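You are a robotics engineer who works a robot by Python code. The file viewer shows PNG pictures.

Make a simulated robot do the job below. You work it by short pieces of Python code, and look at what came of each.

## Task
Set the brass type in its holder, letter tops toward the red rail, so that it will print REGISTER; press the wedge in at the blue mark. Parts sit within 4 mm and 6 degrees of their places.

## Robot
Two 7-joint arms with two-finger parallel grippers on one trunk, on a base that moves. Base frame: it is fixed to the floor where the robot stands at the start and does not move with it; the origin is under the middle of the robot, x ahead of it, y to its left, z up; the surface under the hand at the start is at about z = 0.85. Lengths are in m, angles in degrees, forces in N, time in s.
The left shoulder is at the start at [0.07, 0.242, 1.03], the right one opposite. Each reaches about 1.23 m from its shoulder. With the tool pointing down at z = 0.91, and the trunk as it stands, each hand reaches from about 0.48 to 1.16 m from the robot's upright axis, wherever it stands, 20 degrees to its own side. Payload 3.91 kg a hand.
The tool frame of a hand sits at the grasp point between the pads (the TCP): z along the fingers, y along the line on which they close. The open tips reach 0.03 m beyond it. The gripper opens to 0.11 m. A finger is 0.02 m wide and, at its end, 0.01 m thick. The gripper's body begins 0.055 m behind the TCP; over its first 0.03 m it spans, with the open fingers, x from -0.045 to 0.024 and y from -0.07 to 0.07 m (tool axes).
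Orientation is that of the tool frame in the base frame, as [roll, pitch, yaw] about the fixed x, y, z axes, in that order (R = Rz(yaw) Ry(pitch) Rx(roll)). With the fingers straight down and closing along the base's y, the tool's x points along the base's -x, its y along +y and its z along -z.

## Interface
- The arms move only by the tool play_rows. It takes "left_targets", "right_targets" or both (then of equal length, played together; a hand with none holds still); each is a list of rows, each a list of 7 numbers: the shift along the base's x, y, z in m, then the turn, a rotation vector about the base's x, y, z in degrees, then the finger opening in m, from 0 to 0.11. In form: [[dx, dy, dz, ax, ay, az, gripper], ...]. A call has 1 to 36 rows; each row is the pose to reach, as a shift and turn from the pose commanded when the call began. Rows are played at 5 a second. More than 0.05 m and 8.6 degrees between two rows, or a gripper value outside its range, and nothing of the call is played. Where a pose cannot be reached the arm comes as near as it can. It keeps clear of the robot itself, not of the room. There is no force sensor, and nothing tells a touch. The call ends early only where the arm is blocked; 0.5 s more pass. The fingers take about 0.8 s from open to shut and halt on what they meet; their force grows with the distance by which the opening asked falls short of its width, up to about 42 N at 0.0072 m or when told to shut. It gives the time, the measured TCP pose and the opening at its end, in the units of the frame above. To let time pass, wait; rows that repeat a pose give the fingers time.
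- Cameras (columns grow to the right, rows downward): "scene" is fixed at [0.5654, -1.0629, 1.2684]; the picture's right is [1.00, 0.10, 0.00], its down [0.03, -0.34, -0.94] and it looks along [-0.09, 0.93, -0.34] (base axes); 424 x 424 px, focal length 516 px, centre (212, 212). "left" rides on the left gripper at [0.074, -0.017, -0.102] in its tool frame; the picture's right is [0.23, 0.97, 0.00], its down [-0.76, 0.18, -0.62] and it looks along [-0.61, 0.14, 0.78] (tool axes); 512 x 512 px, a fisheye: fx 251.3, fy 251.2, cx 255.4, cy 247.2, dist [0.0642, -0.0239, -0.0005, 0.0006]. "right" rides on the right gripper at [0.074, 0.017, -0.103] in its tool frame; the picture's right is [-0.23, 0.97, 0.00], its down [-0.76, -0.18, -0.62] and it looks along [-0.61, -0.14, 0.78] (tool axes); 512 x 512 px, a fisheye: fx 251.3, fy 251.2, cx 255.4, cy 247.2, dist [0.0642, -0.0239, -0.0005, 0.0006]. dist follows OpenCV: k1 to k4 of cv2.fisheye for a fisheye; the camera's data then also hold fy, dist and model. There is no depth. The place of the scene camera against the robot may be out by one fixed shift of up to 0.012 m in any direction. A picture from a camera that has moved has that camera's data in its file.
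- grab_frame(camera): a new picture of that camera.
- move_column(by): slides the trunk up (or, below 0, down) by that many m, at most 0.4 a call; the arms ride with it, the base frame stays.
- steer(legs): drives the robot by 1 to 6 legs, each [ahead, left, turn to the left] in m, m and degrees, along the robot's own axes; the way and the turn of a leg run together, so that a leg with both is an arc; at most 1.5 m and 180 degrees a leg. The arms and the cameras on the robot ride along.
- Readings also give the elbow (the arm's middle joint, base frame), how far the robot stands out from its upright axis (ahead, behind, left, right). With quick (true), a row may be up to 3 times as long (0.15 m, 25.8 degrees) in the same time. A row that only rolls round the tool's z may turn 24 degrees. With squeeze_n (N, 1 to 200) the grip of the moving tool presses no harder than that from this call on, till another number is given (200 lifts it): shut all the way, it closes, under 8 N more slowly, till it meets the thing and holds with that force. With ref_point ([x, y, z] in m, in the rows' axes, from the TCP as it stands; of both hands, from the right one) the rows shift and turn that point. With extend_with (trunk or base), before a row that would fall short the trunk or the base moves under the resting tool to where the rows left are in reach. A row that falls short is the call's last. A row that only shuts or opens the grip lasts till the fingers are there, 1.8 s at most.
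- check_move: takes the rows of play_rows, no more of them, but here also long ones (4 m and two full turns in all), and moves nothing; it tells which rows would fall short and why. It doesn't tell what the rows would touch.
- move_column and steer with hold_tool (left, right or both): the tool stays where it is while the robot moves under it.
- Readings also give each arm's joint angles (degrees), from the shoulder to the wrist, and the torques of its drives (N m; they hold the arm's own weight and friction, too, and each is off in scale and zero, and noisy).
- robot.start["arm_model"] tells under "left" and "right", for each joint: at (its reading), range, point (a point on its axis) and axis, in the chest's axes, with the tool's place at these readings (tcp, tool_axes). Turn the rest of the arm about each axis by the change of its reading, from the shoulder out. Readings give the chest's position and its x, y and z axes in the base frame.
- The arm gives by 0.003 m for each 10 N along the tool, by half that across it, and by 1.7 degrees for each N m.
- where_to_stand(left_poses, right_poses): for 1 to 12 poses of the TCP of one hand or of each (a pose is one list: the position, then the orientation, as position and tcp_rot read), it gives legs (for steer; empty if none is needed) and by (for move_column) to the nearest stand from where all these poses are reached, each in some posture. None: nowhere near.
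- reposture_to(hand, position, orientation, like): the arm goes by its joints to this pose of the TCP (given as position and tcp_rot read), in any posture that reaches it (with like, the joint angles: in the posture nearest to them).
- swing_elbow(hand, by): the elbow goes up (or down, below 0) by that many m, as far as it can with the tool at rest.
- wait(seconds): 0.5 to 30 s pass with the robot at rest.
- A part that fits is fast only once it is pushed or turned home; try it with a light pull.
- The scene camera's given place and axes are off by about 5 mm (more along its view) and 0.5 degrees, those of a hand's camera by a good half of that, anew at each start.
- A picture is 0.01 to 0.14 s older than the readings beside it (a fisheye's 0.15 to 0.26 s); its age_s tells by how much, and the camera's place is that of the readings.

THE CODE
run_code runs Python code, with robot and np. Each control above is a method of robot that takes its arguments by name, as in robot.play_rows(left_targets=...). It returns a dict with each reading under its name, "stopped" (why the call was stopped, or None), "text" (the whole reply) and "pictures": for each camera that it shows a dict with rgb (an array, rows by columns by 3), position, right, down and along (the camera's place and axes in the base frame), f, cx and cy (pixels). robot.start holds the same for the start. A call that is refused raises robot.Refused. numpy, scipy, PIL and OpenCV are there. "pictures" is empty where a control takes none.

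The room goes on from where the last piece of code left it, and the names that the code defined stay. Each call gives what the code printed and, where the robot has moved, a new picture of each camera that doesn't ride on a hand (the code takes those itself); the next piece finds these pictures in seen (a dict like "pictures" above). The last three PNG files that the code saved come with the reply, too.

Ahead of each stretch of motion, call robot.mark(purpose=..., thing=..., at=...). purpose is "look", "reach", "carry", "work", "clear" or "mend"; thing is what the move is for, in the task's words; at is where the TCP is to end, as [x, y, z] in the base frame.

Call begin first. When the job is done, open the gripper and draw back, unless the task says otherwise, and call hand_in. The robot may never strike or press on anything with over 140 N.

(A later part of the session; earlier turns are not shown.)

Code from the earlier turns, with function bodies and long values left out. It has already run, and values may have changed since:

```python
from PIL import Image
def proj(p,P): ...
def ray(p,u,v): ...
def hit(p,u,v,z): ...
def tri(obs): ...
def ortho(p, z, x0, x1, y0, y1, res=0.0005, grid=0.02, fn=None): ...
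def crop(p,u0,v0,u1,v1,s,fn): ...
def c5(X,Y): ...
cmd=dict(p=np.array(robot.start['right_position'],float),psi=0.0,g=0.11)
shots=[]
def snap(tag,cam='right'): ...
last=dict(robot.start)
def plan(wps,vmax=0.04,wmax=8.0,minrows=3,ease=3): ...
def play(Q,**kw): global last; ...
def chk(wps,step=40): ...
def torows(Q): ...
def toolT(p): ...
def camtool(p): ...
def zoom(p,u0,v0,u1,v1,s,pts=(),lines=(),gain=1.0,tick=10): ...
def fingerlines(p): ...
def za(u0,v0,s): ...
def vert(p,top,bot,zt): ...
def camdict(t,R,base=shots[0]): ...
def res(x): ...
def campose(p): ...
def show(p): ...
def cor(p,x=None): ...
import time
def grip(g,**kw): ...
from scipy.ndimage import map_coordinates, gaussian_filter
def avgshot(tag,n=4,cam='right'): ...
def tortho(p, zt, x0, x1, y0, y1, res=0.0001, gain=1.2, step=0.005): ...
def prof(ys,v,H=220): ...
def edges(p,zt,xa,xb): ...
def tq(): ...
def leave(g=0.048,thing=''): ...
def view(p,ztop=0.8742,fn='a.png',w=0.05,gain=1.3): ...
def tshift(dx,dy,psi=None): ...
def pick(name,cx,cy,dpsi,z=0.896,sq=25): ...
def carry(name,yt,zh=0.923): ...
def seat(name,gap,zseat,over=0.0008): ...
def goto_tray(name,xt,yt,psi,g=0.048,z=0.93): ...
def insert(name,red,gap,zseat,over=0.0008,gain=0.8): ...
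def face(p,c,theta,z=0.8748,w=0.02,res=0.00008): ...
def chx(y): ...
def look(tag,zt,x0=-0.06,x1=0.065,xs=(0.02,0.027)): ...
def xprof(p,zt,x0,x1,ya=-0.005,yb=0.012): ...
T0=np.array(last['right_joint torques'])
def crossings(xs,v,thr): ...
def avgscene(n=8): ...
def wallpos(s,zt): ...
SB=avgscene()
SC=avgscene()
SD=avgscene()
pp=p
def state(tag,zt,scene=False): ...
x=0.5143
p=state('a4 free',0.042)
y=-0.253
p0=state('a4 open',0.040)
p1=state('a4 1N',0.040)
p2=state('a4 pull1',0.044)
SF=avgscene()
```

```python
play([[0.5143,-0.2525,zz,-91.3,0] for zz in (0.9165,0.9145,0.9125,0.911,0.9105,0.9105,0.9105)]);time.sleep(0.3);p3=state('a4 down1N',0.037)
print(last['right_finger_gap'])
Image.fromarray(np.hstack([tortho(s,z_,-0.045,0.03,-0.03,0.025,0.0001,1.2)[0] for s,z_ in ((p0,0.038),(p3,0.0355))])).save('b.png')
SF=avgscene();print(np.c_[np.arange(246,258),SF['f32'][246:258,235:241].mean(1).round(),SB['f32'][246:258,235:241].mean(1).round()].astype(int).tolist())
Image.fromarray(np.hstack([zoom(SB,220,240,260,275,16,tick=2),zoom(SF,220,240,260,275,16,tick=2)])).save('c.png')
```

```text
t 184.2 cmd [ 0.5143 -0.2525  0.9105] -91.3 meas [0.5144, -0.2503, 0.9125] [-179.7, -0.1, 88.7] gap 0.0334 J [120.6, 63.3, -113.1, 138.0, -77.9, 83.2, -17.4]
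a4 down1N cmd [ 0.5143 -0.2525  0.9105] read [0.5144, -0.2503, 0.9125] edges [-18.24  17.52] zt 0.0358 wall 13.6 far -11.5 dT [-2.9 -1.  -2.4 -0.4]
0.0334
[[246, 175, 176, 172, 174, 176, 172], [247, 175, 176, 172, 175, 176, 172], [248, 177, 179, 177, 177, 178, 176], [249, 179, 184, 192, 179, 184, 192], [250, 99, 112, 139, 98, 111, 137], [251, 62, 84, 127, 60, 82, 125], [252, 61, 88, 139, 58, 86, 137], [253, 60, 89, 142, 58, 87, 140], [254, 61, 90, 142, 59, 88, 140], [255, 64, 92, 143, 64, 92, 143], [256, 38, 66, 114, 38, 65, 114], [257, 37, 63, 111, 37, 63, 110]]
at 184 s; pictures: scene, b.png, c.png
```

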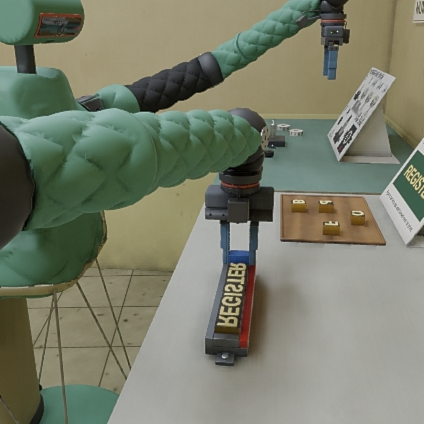

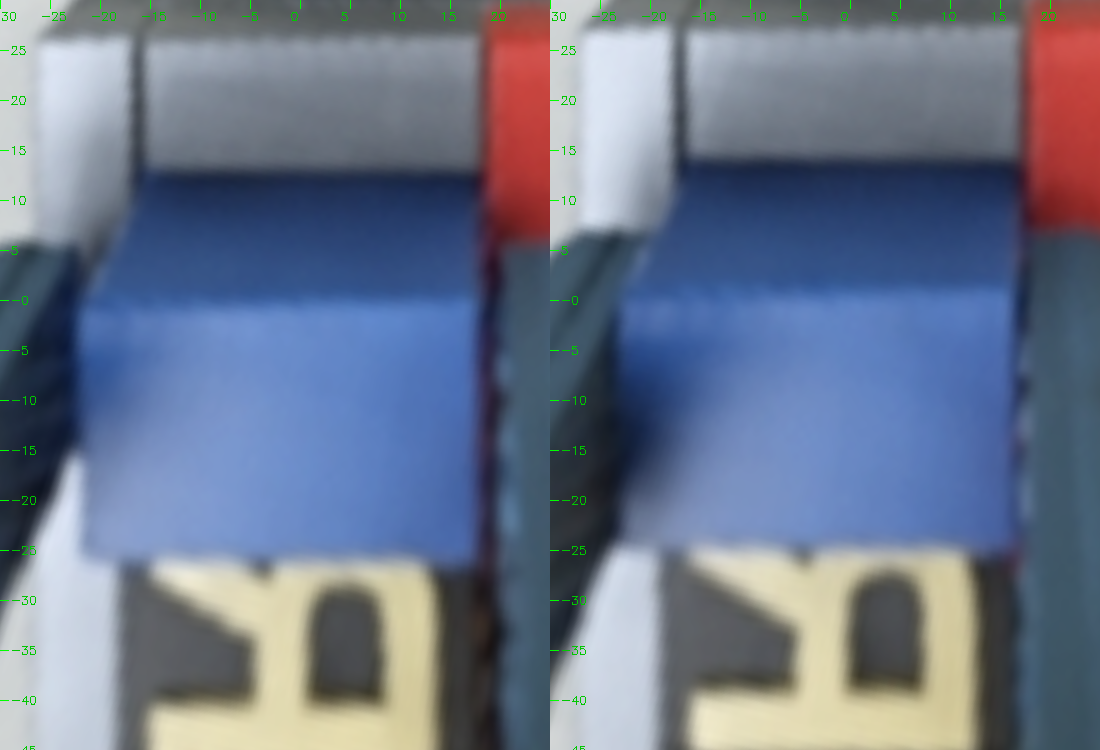

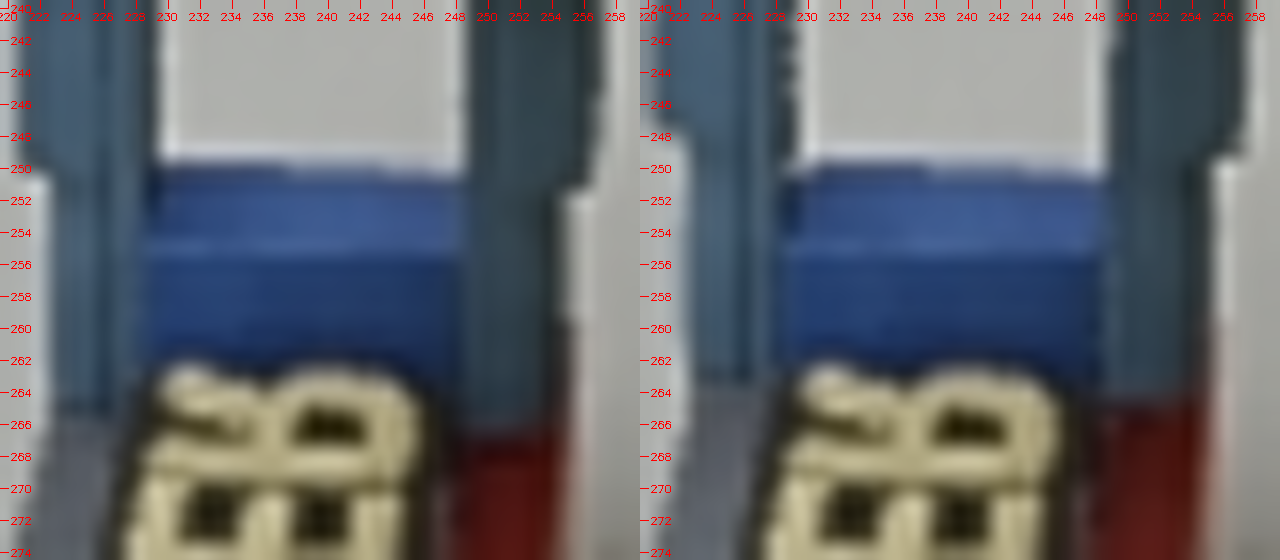

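```python
x=0.5150;y=-0.2512
robot.mark(purpose='work',thing='wedge',at=[x,-0.249,0.928])
grip(0.040,squeeze_n=200)
play([[x,-0.2515,zz,-91.3,g] for zz,g in ((0.916,.04),(0.925,.04),(0.932,.04),(0.935,.036))])
grip(0.0)
T1=np.array(last['right_joint torques'])
play([[x,y,zz,-91.3,0] for zz in (0.932,0.928,0.923,0.918,0.913,0.909,0.905,0.903,0.903,0.903)]);time.sleep(0.3)
print('dT',np.round(np.array(last['right_joint torques'])-T1,2))
p=state('top2',0.054)
SG=avgscene();print(np.c_[np.arange(246,258),SG['f32'][246:258,230:232].mean(1).round(),SD['f32'][246:258,230:232].mean(1).round()].astype(int).tolist())
Image.fromarray(np.hstack([zoom(SD,220,240,260,275,16,tick=2),zoom(SG,220,240,260,275,16,tick=2)])).save('c.png')
Image.fromarray(tortho(p,0.030,-0.03,0.04,-0.03,0.03,0.0001,1.2)[0]).save('b.png')
```

```text
t 185.0 cmd [ 0.5143 -0.2525  0.9105] -91.3 meas [0.5143, -0.2494, 0.9111] [-179.7, 0.0, 88.7] gap 0.0404 J [120.5, 63.2, -113.2, 138.1, -78.0, 83.2, -17.3]
t 186.3 cmd [ 0.515  -0.2515  0.935 ] -91.3 meas [0.5155, -0.2506, 0.9349] [-179.7, 0.0, 88.7] gap 0.0363 J [121.7, 63.2, -111.4, 137.4, -75.4, 84.9, -17.8]
t 187.1 cmd [ 0.515  -0.2515  0.935 ] -91.3 meas [0.5154, -0.2501, 0.9344] [-179.7, 0.1, 88.7] gap 0.0002 J [121.8, 63.1, -111.3, 137.4, -75.3, 85.0, -17.8]
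STOPPED time: 189.3
left_position: [0.726, 0.4253, 1.1585]
left_tcp_rot: [-180.0, -0.3, 179.9]
left_finger_gap: 0.1102
left_joint angles: [108.6, 59.8, -78.6, 97.0, 103.6, -115.5, 41.2]
left_joint torques: [37.56, -8.46, 18.97, -3.59, 0.12, -0.39, 0.1]
left_elbow: [0.3566, 0.6915, 1.1331]
right_position: [0.519, -0.2507, 0.9307]
right_tcp_rot: [180.0, 0.2, 88.7]
right_finger_gap: 0.007
right_joint angles: [122.0, 63.0, -111.6, 137.2, -75.6, 84.8, -17.9]
right_joint torques: [27.1, -11.35, 13.63, -5.15, -0.11, 0.79, 0.48]
right_elbow: [0.3104, -0.7065, 1.161]
right joints allow a turn about the tool's z of: [190.0, -150.0]
trunk travel left (down, up): [-0.473, 0.467]
robot x, y, heading: [-0.0009, 0.0018, 0.0]
stands out: [0.793, 0.27, 0.78, 0.793]
chest position: [0.0087, 0.0016, 1.0245]
chest axes: [[1.0, 0.0003, -0.0087], [-0.0003, 1.0, -0.0005], [0.0087, 0.0005, 1.0]]
stopped in row 9 (right hand): the arm was blocked; the commanded pose is now the measured one
Traceback (most recent call last):
  File "code84", line 8, in <module>
    play([[x,y,zz,-91.3,0] for zz in (0.932,0.928,0.923,0.918,0.913,0.909,0.905,0.903,0.903,0.903)]);time.sleep(0.3)
    ~~~~^^^^^^^^^^^^^^^^^^^^^^^^^^^^^^^^^^^^^^^^^^^^^^^^^^^^^^^^^^^^^^^^^^^^^^^^^^^^^^^^^^^^^^^^^^^^
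  File "code4", line 41, in play
    print('STOPPED',r['text']);raise RuntimeError('stopped')
                               ^^^^^^^^^^^^^^^^^^^^^^^^^^^^^
RuntimeError: stopped
at 189 s; pictures: scene
```

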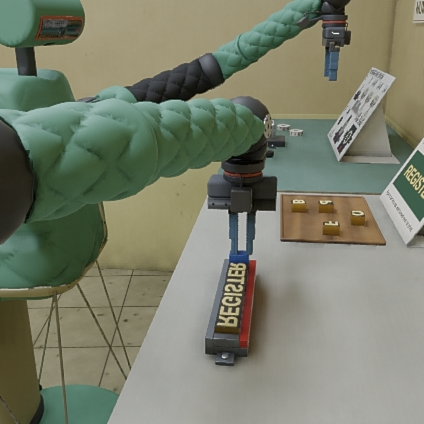

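```python
p=avgshot('after stop');show(p)
t,R=campose(p)
cmd.update(p=np.array([0.519,-0.2507,0.9305]),psi=-91.3,g=0.007)
SG=avgscene();print(np.c_[np.arange(246,258),SG['f32'][246:258,230:232].mean(1).round(),SC['f32'][246:258,230:232].mean(1).round()].astype(int).tolist())
Image.fromarray(np.hstack([zoom(SC,220,235,260,280,16,tick=2),zoom(SG,220,235,260,280,16,tick=2)])).save('c.png')
Image.fromarray(np.hstack([tortho(p,z_,-0.05,0.04,-0.035,0.03,0.0001,1.2)[0] for z_ in (0.055,0.031)])).save('b.png')
Image.fromarray(np.hstack([zoom(SC,195,235,270,370,7),zoom(SG,195,235,270,370,7)])).save('a.png')
```

```text
after stop tcp from cam [ 0.5194 -0.25    0.9292] [-179.93    0.19   88.81] read [0.519, -0.2507, 0.9307] [180.0, 0.2, 88.7]
[[246, 129, 140, 148, 174, 176, 172], [247, 128, 139, 147, 175, 176, 172], [248, 129, 140, 148, 176, 178, 178], [249, 128, 140, 151, 171, 177, 185], [250, 100, 115, 130, 105, 118, 143], [251, 79, 95, 115, 77, 98, 136], [252, 73, 91, 117, 76, 101, 145], [253, 65, 85, 118, 72, 99, 147], [254, 64, 86, 126, 76, 103, 152], [255, 59, 84, 129, 57, 83, 130], [256, 41, 66, 112, 40, 64, 109], [257, 41, 66, 111, 42, 65, 109]]
at 189 s; pictures: c.png, b.png, a.png
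```

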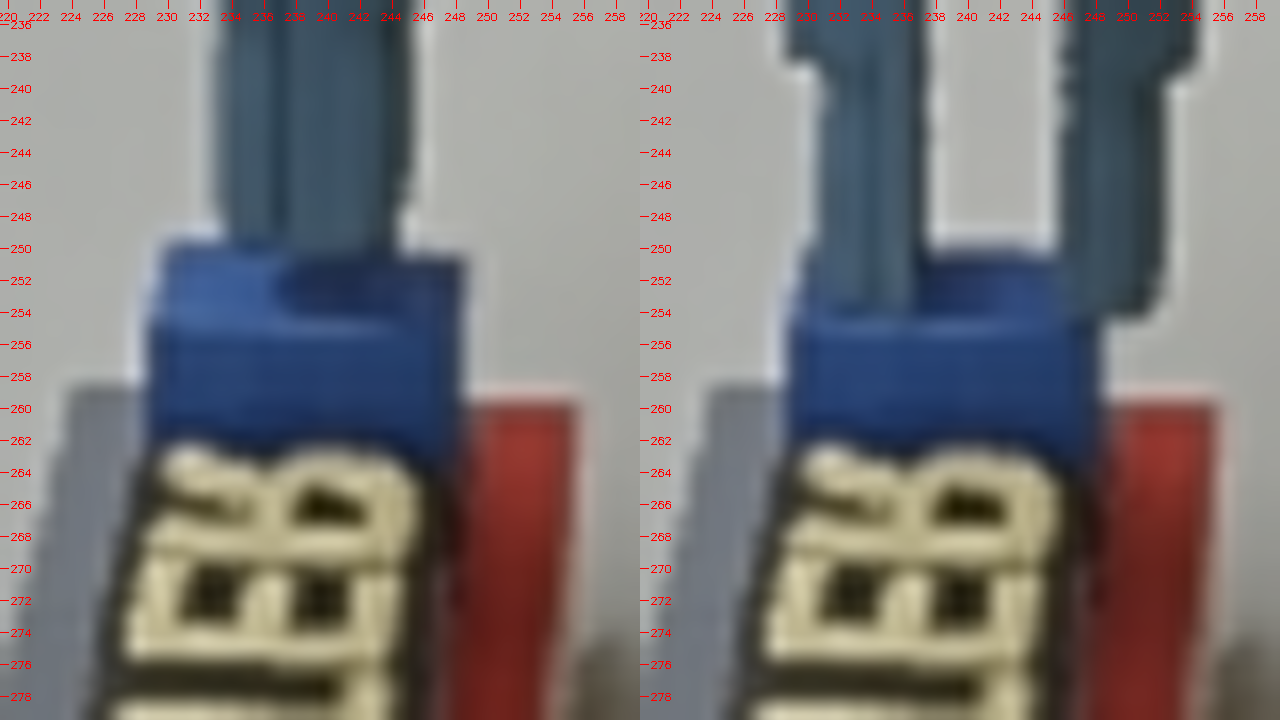

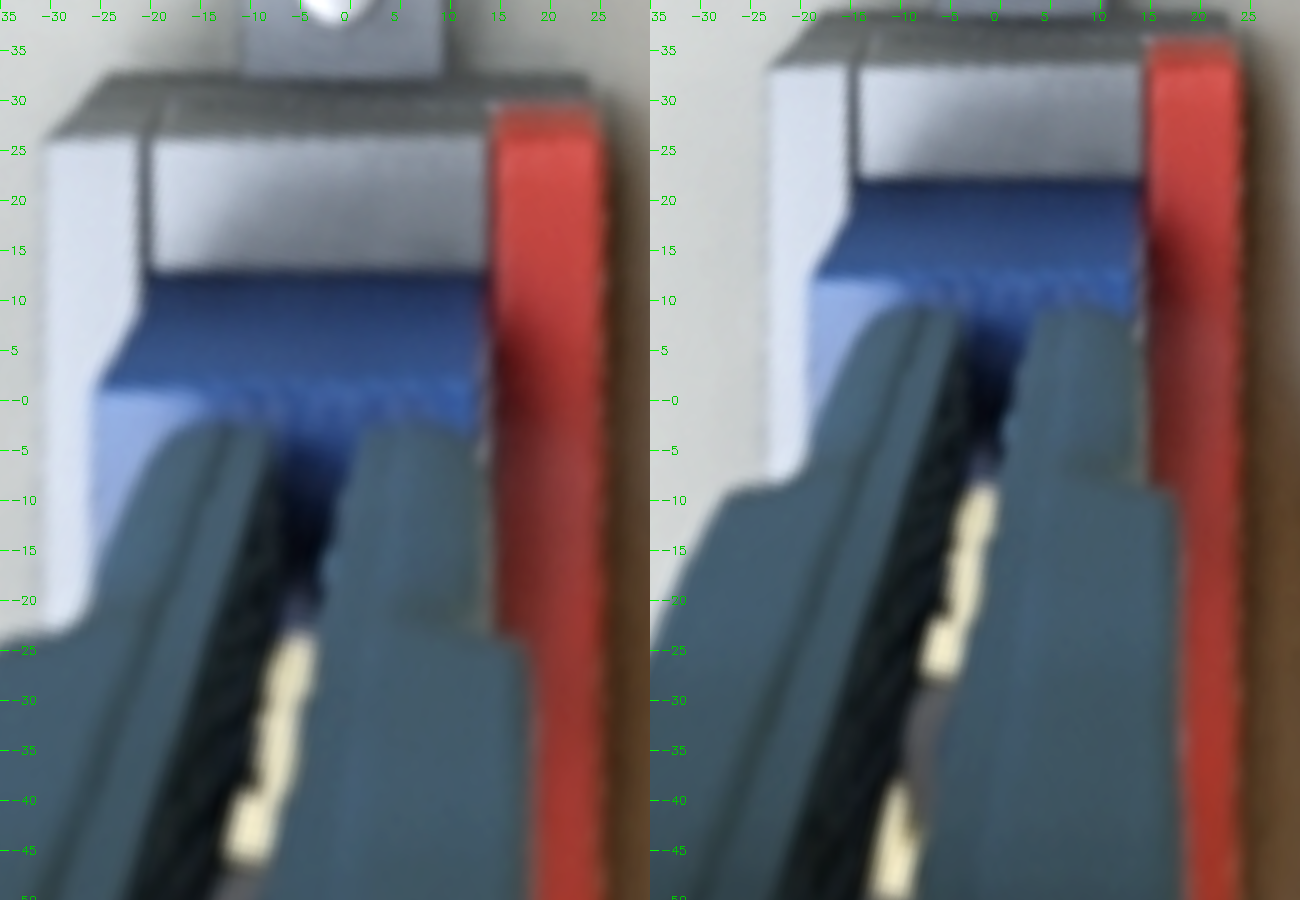

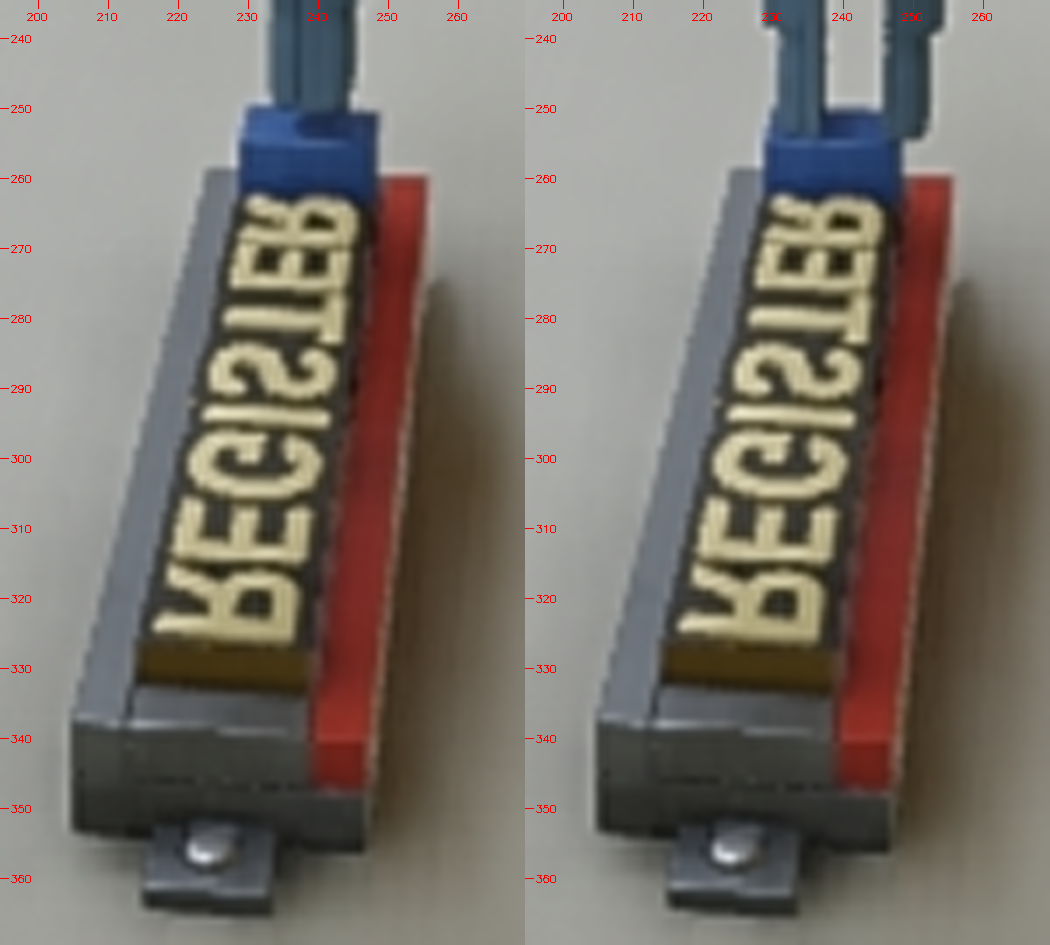

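```python
SH={s['tag']:s for s in shots}
def sub(xs,g):
    i=g.argmax();w=np.arange(max(i-8,0),min(i+9,len(g)));k=np.clip(g[w]-0.5*g[i],0,None);return float((xs[w]*k).sum()/k.sum())*1000
ims=[]
for t,zt in (('wedge pressed3',0.0395),('light grip',0.0398),('a4 touch',0.0394),('a4 open',0.038),('a4 1N',0.038),('a4 down1N',0.0364)):
    s=SH[t];wall=wallpos(s,zt)/1000
    red=edges(s,zt,wall+0.004,wall+0.01)[1]
    out=[]
    for h in (0.003,0.006,0.009,0.012):
        im,raw,X,Y=tortho(s,zt,wall-h-0.0006,wall-h+0.0006,red-0.045,red-0.03,0.00005,1.0)
        v=gaussian_filter(raw.mean(0),(3,0));out.append(round(sub(Y,-np.gradient(v[:,0]))-red*1000,2))
    im,raw,X,Y=tortho(s,zt,wall-0.006,wall-0.002,red-0.006,red+0.004,0.00005,1.0)
    v=gaussian_filter(raw.mean(0),(3,0));rt=sub(Y,-np.gradient(v[:,2]))-red*1000
    print(t,'wall',wall,'red',round(red*1000,2),'left',out,'right',round(rt,2))
    ims.append(tortho(s,zt,wall-0.02,wall+0.006,red-0.045,red+0.005,0.000075,1.5)[0][:346,:666])
Image.fromarray(np.vstack([np.hstack(ims[i:i+2]) for i in (0,2,4)])).save('a.png')
```

```text
wedge pressed3 wall 0.01211 red 17.49 left [-35.38, -36.19, -43.11, -38.67] right -0.82
light grip wall 0.013800000000000002 red 18.21 left [-35.5, -37.04, -38.01, -39.71] right -1.21
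a4 touch wall 0.01332 red 17.5 left [-35.55, -36.48, -42.79, -44.28] right -1.04
a4 open wall 0.013099999999999999 red 18.59 left [-35.73, -35.82, -42.18, -43.41] right -1.03
a4 1N wall 0.01323 red 18.3 left [-35.59, -37.19, -37.8, -39.75] right -1.25
a4 down1N wall 0.01384 red 17.51 left [-35.68, -36.0, -42.73, -44.47] right -0.66
at 189 s; pictures: a.png
```

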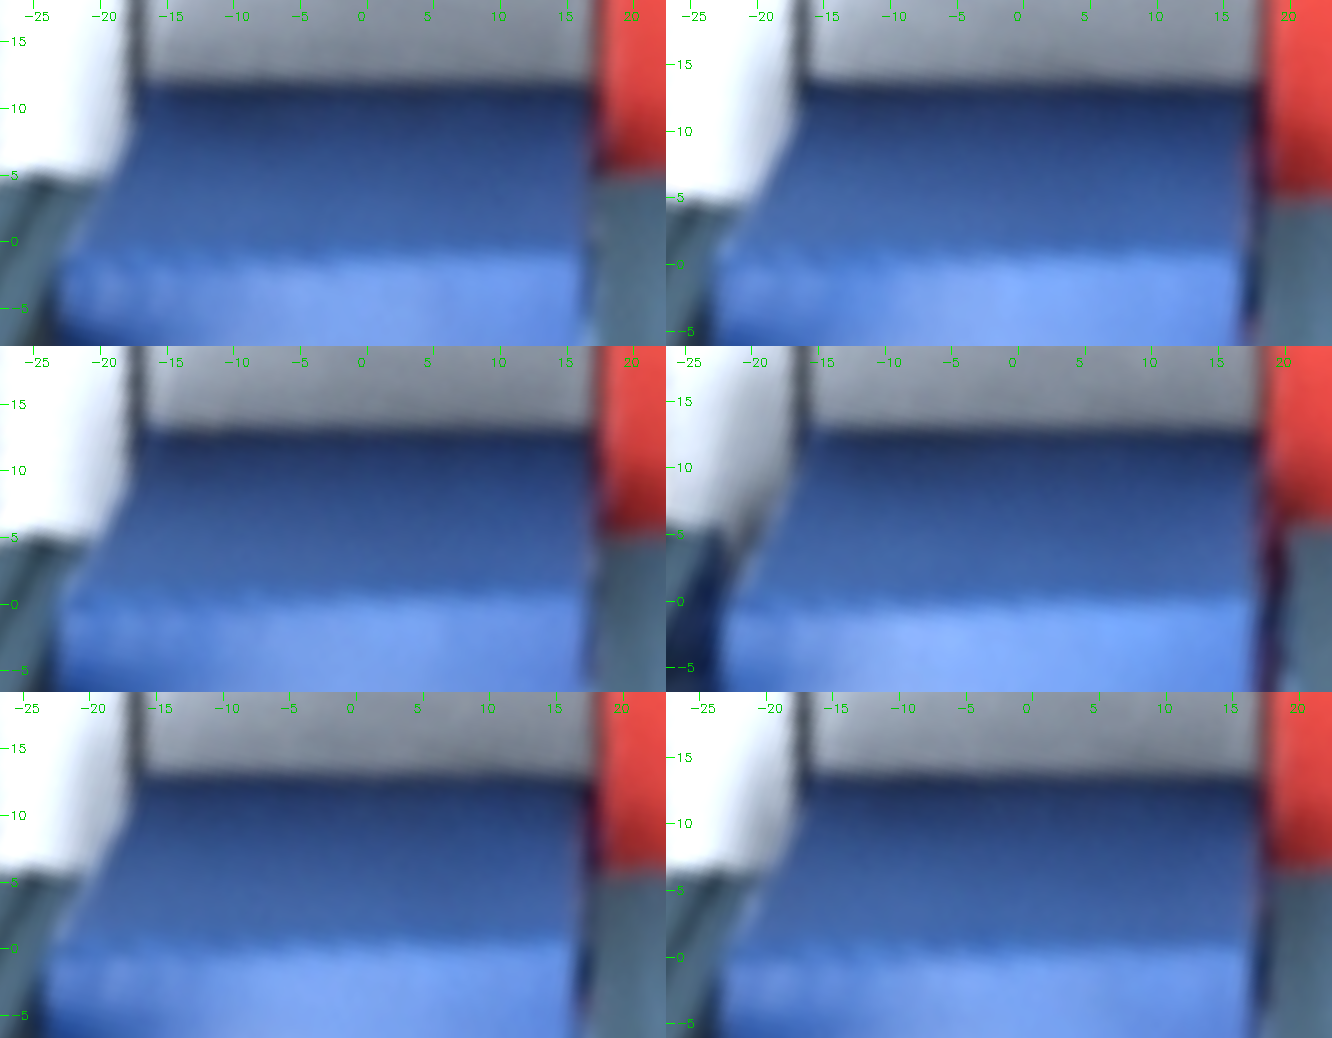

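```python
from PIL import Image
print(cmd)
r=robot.grab_frame(camera="right"); s=robot.grab_frame(camera="scene")
print(r['text'][:1500])
pr=r['pictures']['right']; ps=s['pictures']['scene']
Image.fromarray(pr['rgb']).resize((1024,1024),Image.LANCZOS).save('a.png')
Image.fromarray(ps['rgb']).resize((1024,1024),Image.LANCZOS).save('b.png')
```

```text
{'p': array([ 0.519 , -0.2507,  0.9305]), 'psi': -91.3, 'g': 0.007}
taken
at 189 s; pictures: a.png, b.png
```

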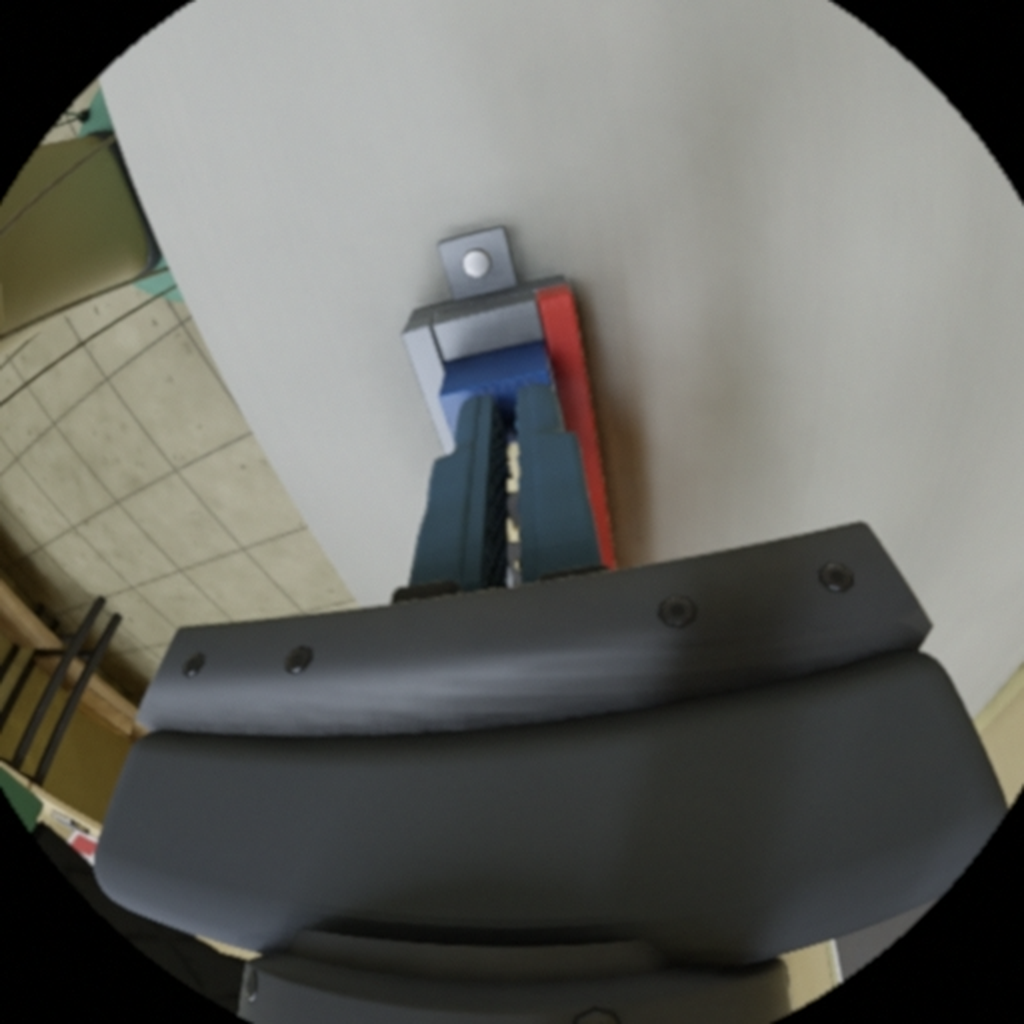

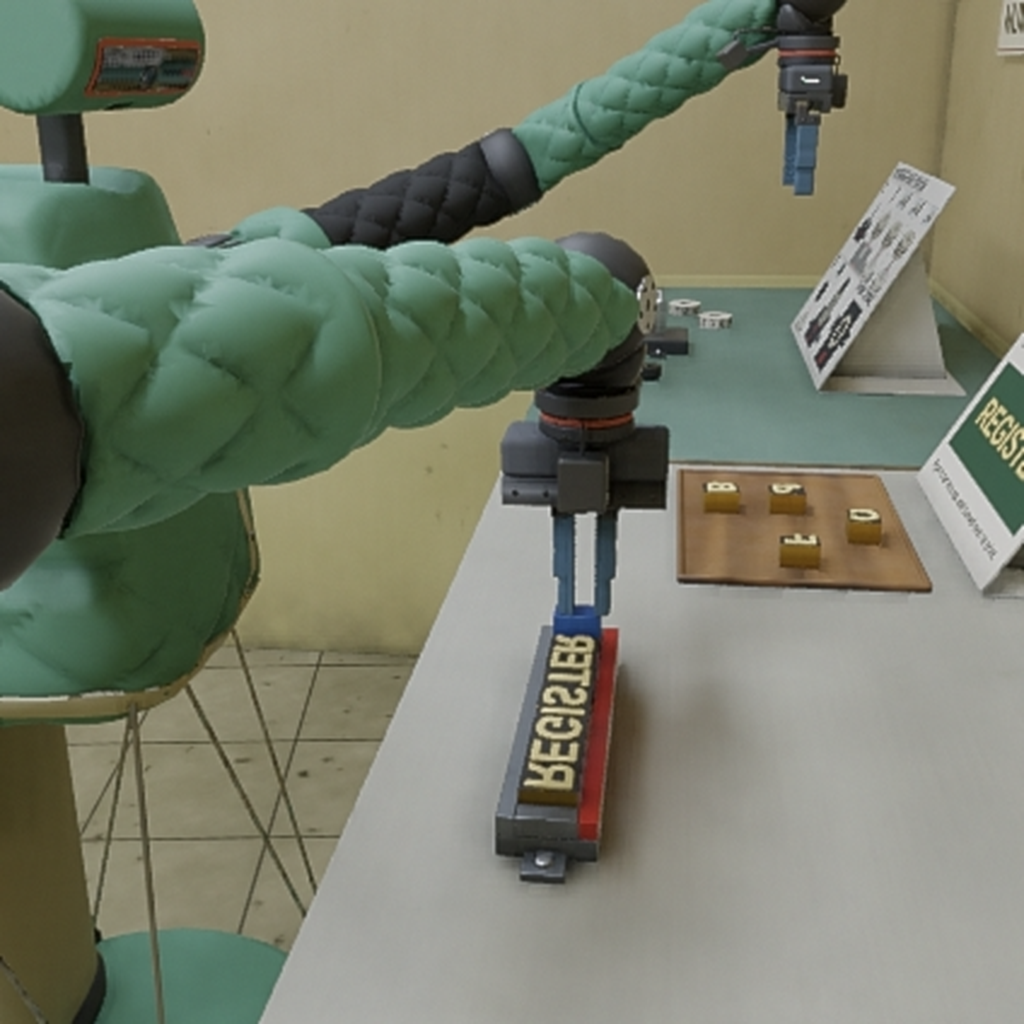

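```python
Image.fromarray(shots[1]['rgb']).resize((1280,1280),Image.LANCZOS).save('a.png')
Image.fromarray(shots[44]['rgb']).resize((1280,1280),Image.LANCZOS).save('b.png')
Image.fromarray(robot.start['pictures']['scene']['rgb']).resize((1272,1272),Image.LANCZOS).save('c.png')
```

```text
at 189 s; pictures: a.png, b.png, c.png
```

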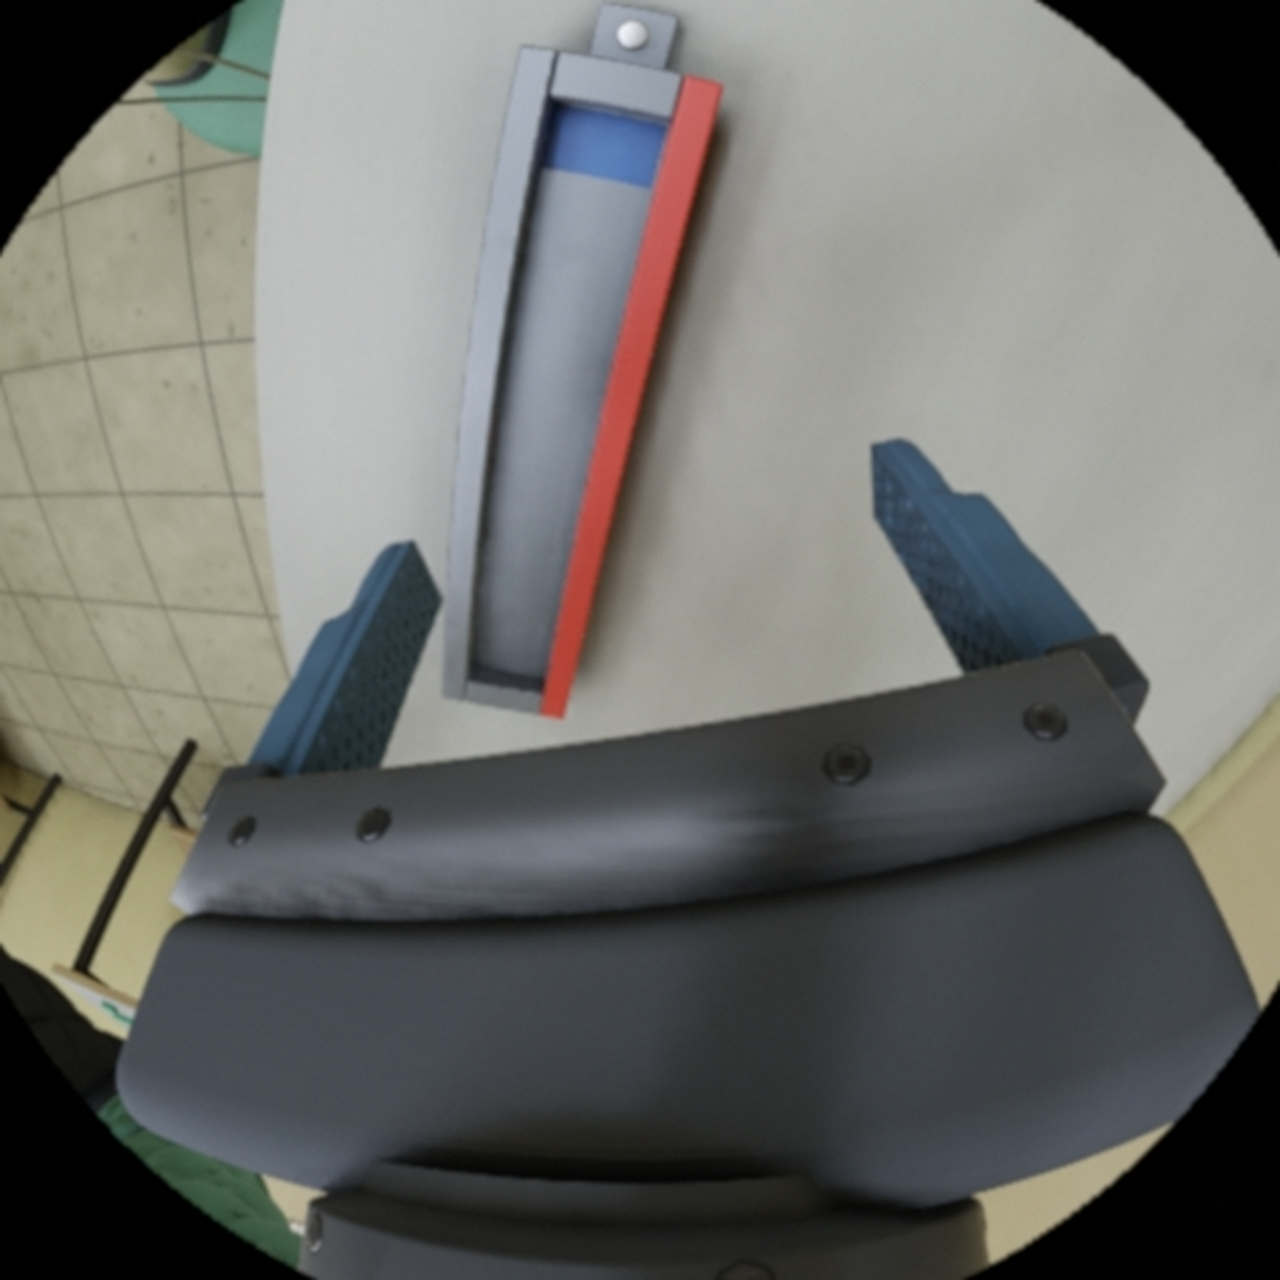

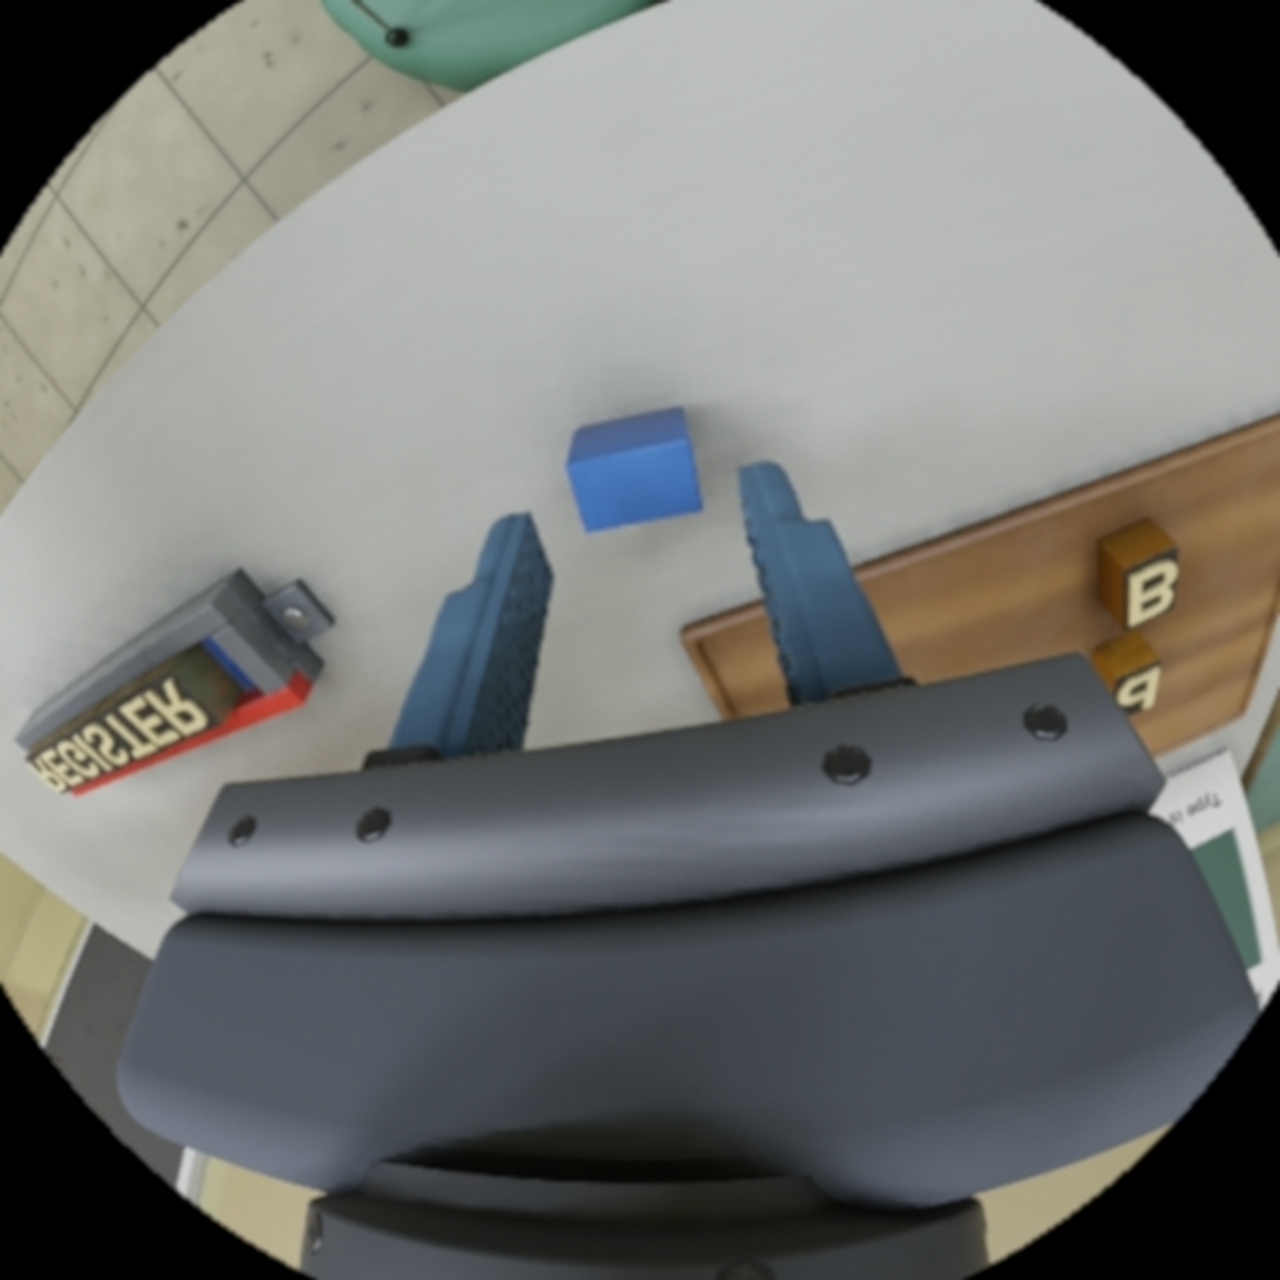

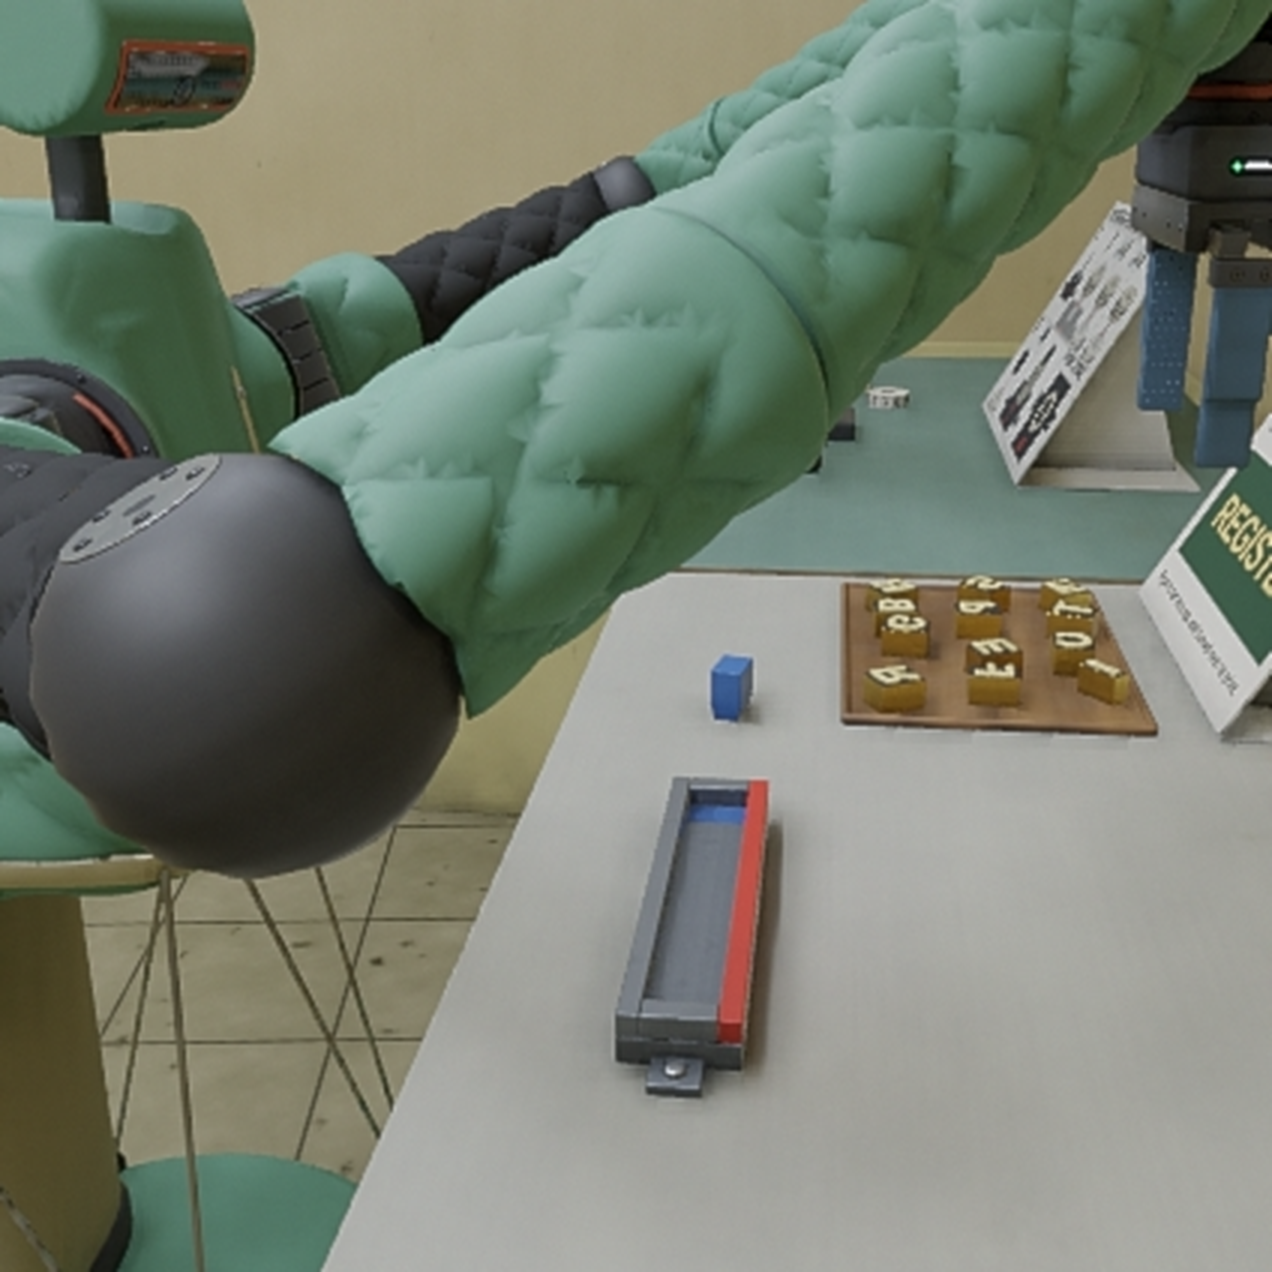

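```python
robot.mark(purpose='mend',thing='the wedge',at=[0.515,-0.251,0.914])
Q=np.array([[0.5185,-0.2507,0.9340,-91.3,0.012],
            [0.5170,-0.2507,0.9365,-91.3,0.026],
            [0.5158,-0.2507,0.9370,-91.3,0.040],
            [0.5152,-0.2508,0.9360,-91.3,0.046],
            [0.5150,-0.2510,0.9340,-91.3,0.046],
            [0.5150,-0.2510,0.9330,-91.3,0.046]])
play(Q)
p=look('regrip hover',0.060)
Image.fromarray(p['rgb']).resize((1024,1024),Image.LANCZOS).save('b.png')
```

```text
t 190.7 cmd [ 0.515 -0.251  0.933] -91.3 meas [0.5114, -0.2498, 0.9322] [179.9, 0.2, 88.7] gap 0.0464 J [122.0, 63.3, -111.3, 138.0, -75.7, 84.9, -17.3]
regrip hover tcp from cam [ 0.5118 -0.2494  0.9307] [179.97   0.19  88.72] read [0.5114, -0.2498, 0.9322] [179.9, 0.2, 88.7]
rail edges [[-15.69, 20.48], [-12.19, 19.78]] width 34.06 -> zt true 0.0665
at 191 s; pictures: scene, a.png, c.png, b.png
```

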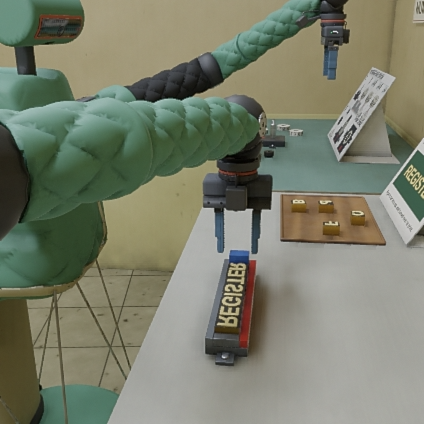

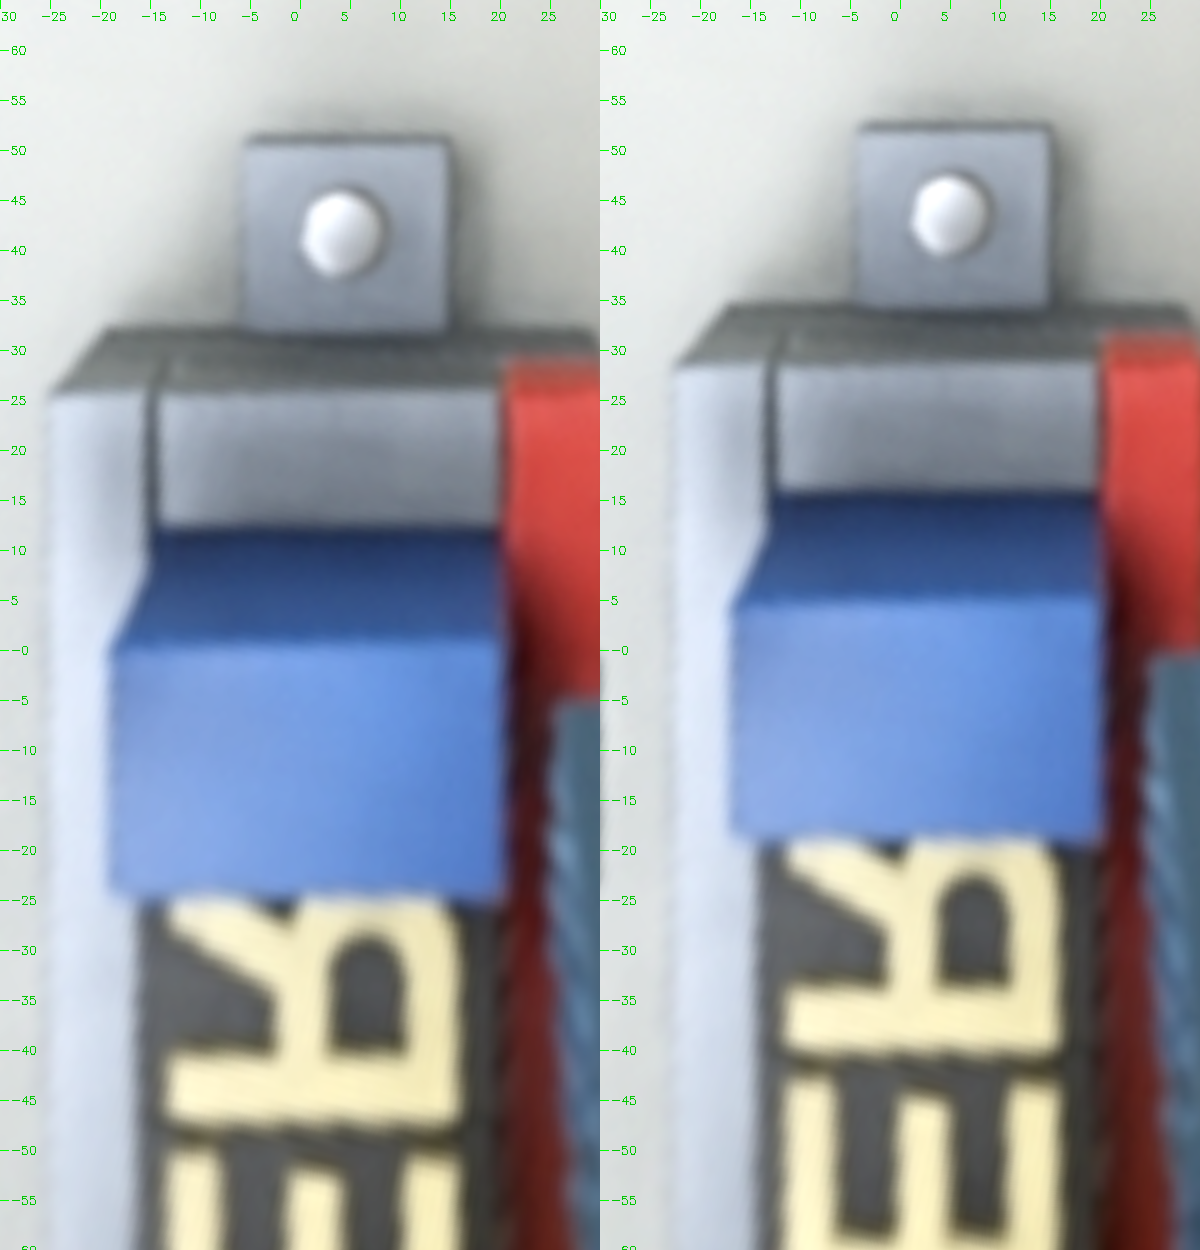

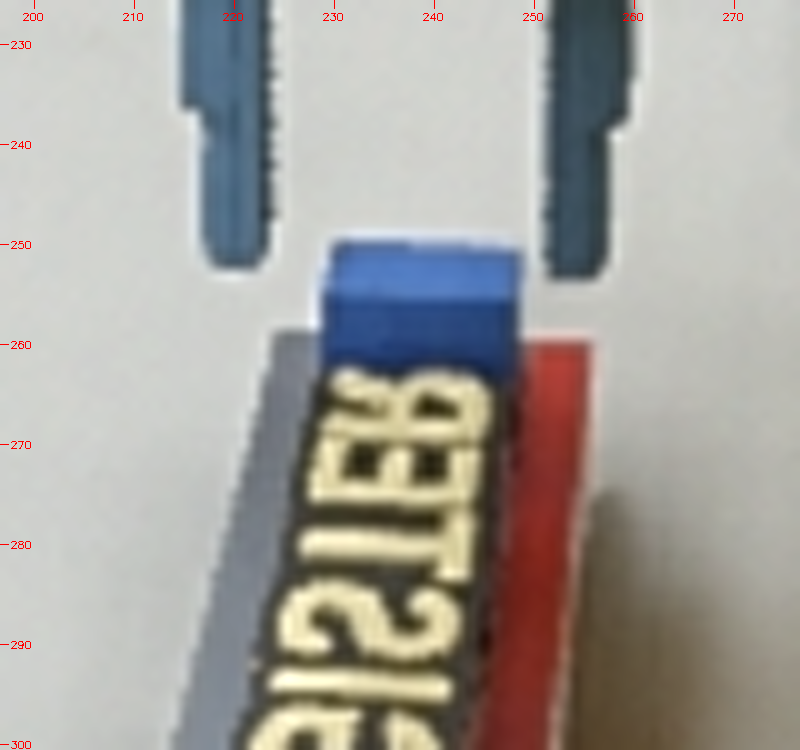

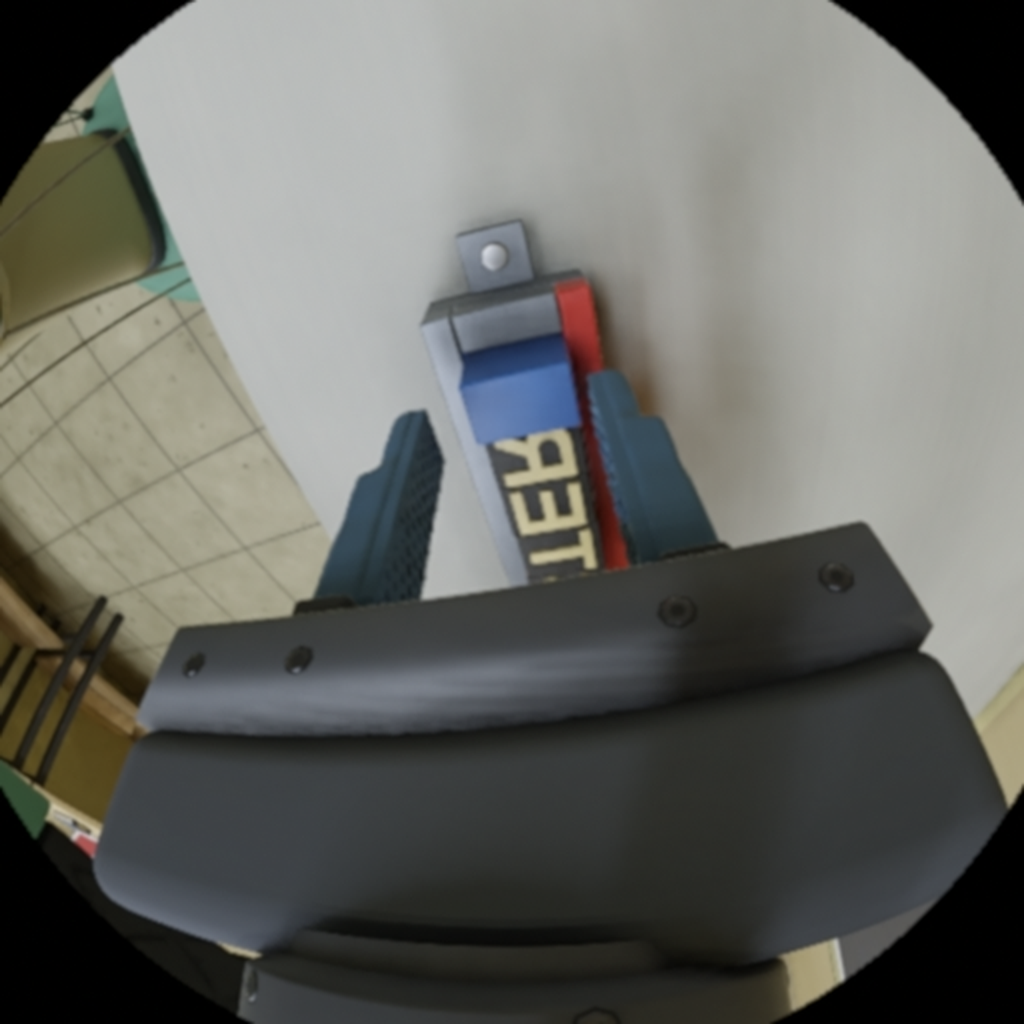

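```python
cmd['p']=np.array([0.5113,-0.2510,0.9305])
robot.mark(purpose='mend',thing='the wedge',at=[0.515,-0.251,0.914])
Q=np.array([[0.5135,-0.2511,0.9280,-91.3,0.046],
            [0.5152,-0.2512,0.9220,-91.3,0.046],
            [0.5154,-0.2513,0.9160,-91.3,0.046],
            [0.5154,-0.2513,0.9130,-91.3,0.046],
            [0.5154,-0.2513,0.9130,-91.3,0.046]])
play(Q)
p=state('regrip open',0.0435)
Image.fromarray(tortho(p,0.0435,-0.04,0.05,-0.035,0.035,0.0001,1.3)[0]).save('a.png')
S2=avgscene(4)
u,v=proj(S2,[cmd['p'][0]+0.015,cmd['p'][1],0.88]).astype(int)
Image.fromarray(zoom(S2,u-40,v-35,u+40,v+40,10,gain=1.2)).save('c.png')
```

```text
t 191.9 cmd [ 0.5154 -0.2513  0.913 ] -91.3 meas [0.5181, -0.2515, 0.9142] [179.9, 0.2, 88.7] gap 0.0464 J [120.6, 63.2, -112.8, 137.7, -77.9, 83.6, -17.6]
regrip open cmd [ 0.5154 -0.2513  0.913 ] read [0.5181, -0.2515, 0.9142] edges [-22.91  13.81] zt 0.0385 wall 12.79 far -10.6 dT [-1.9 -0.4  0.  -0.2]
at 192 s; pictures: scene, a.png, c.png
```

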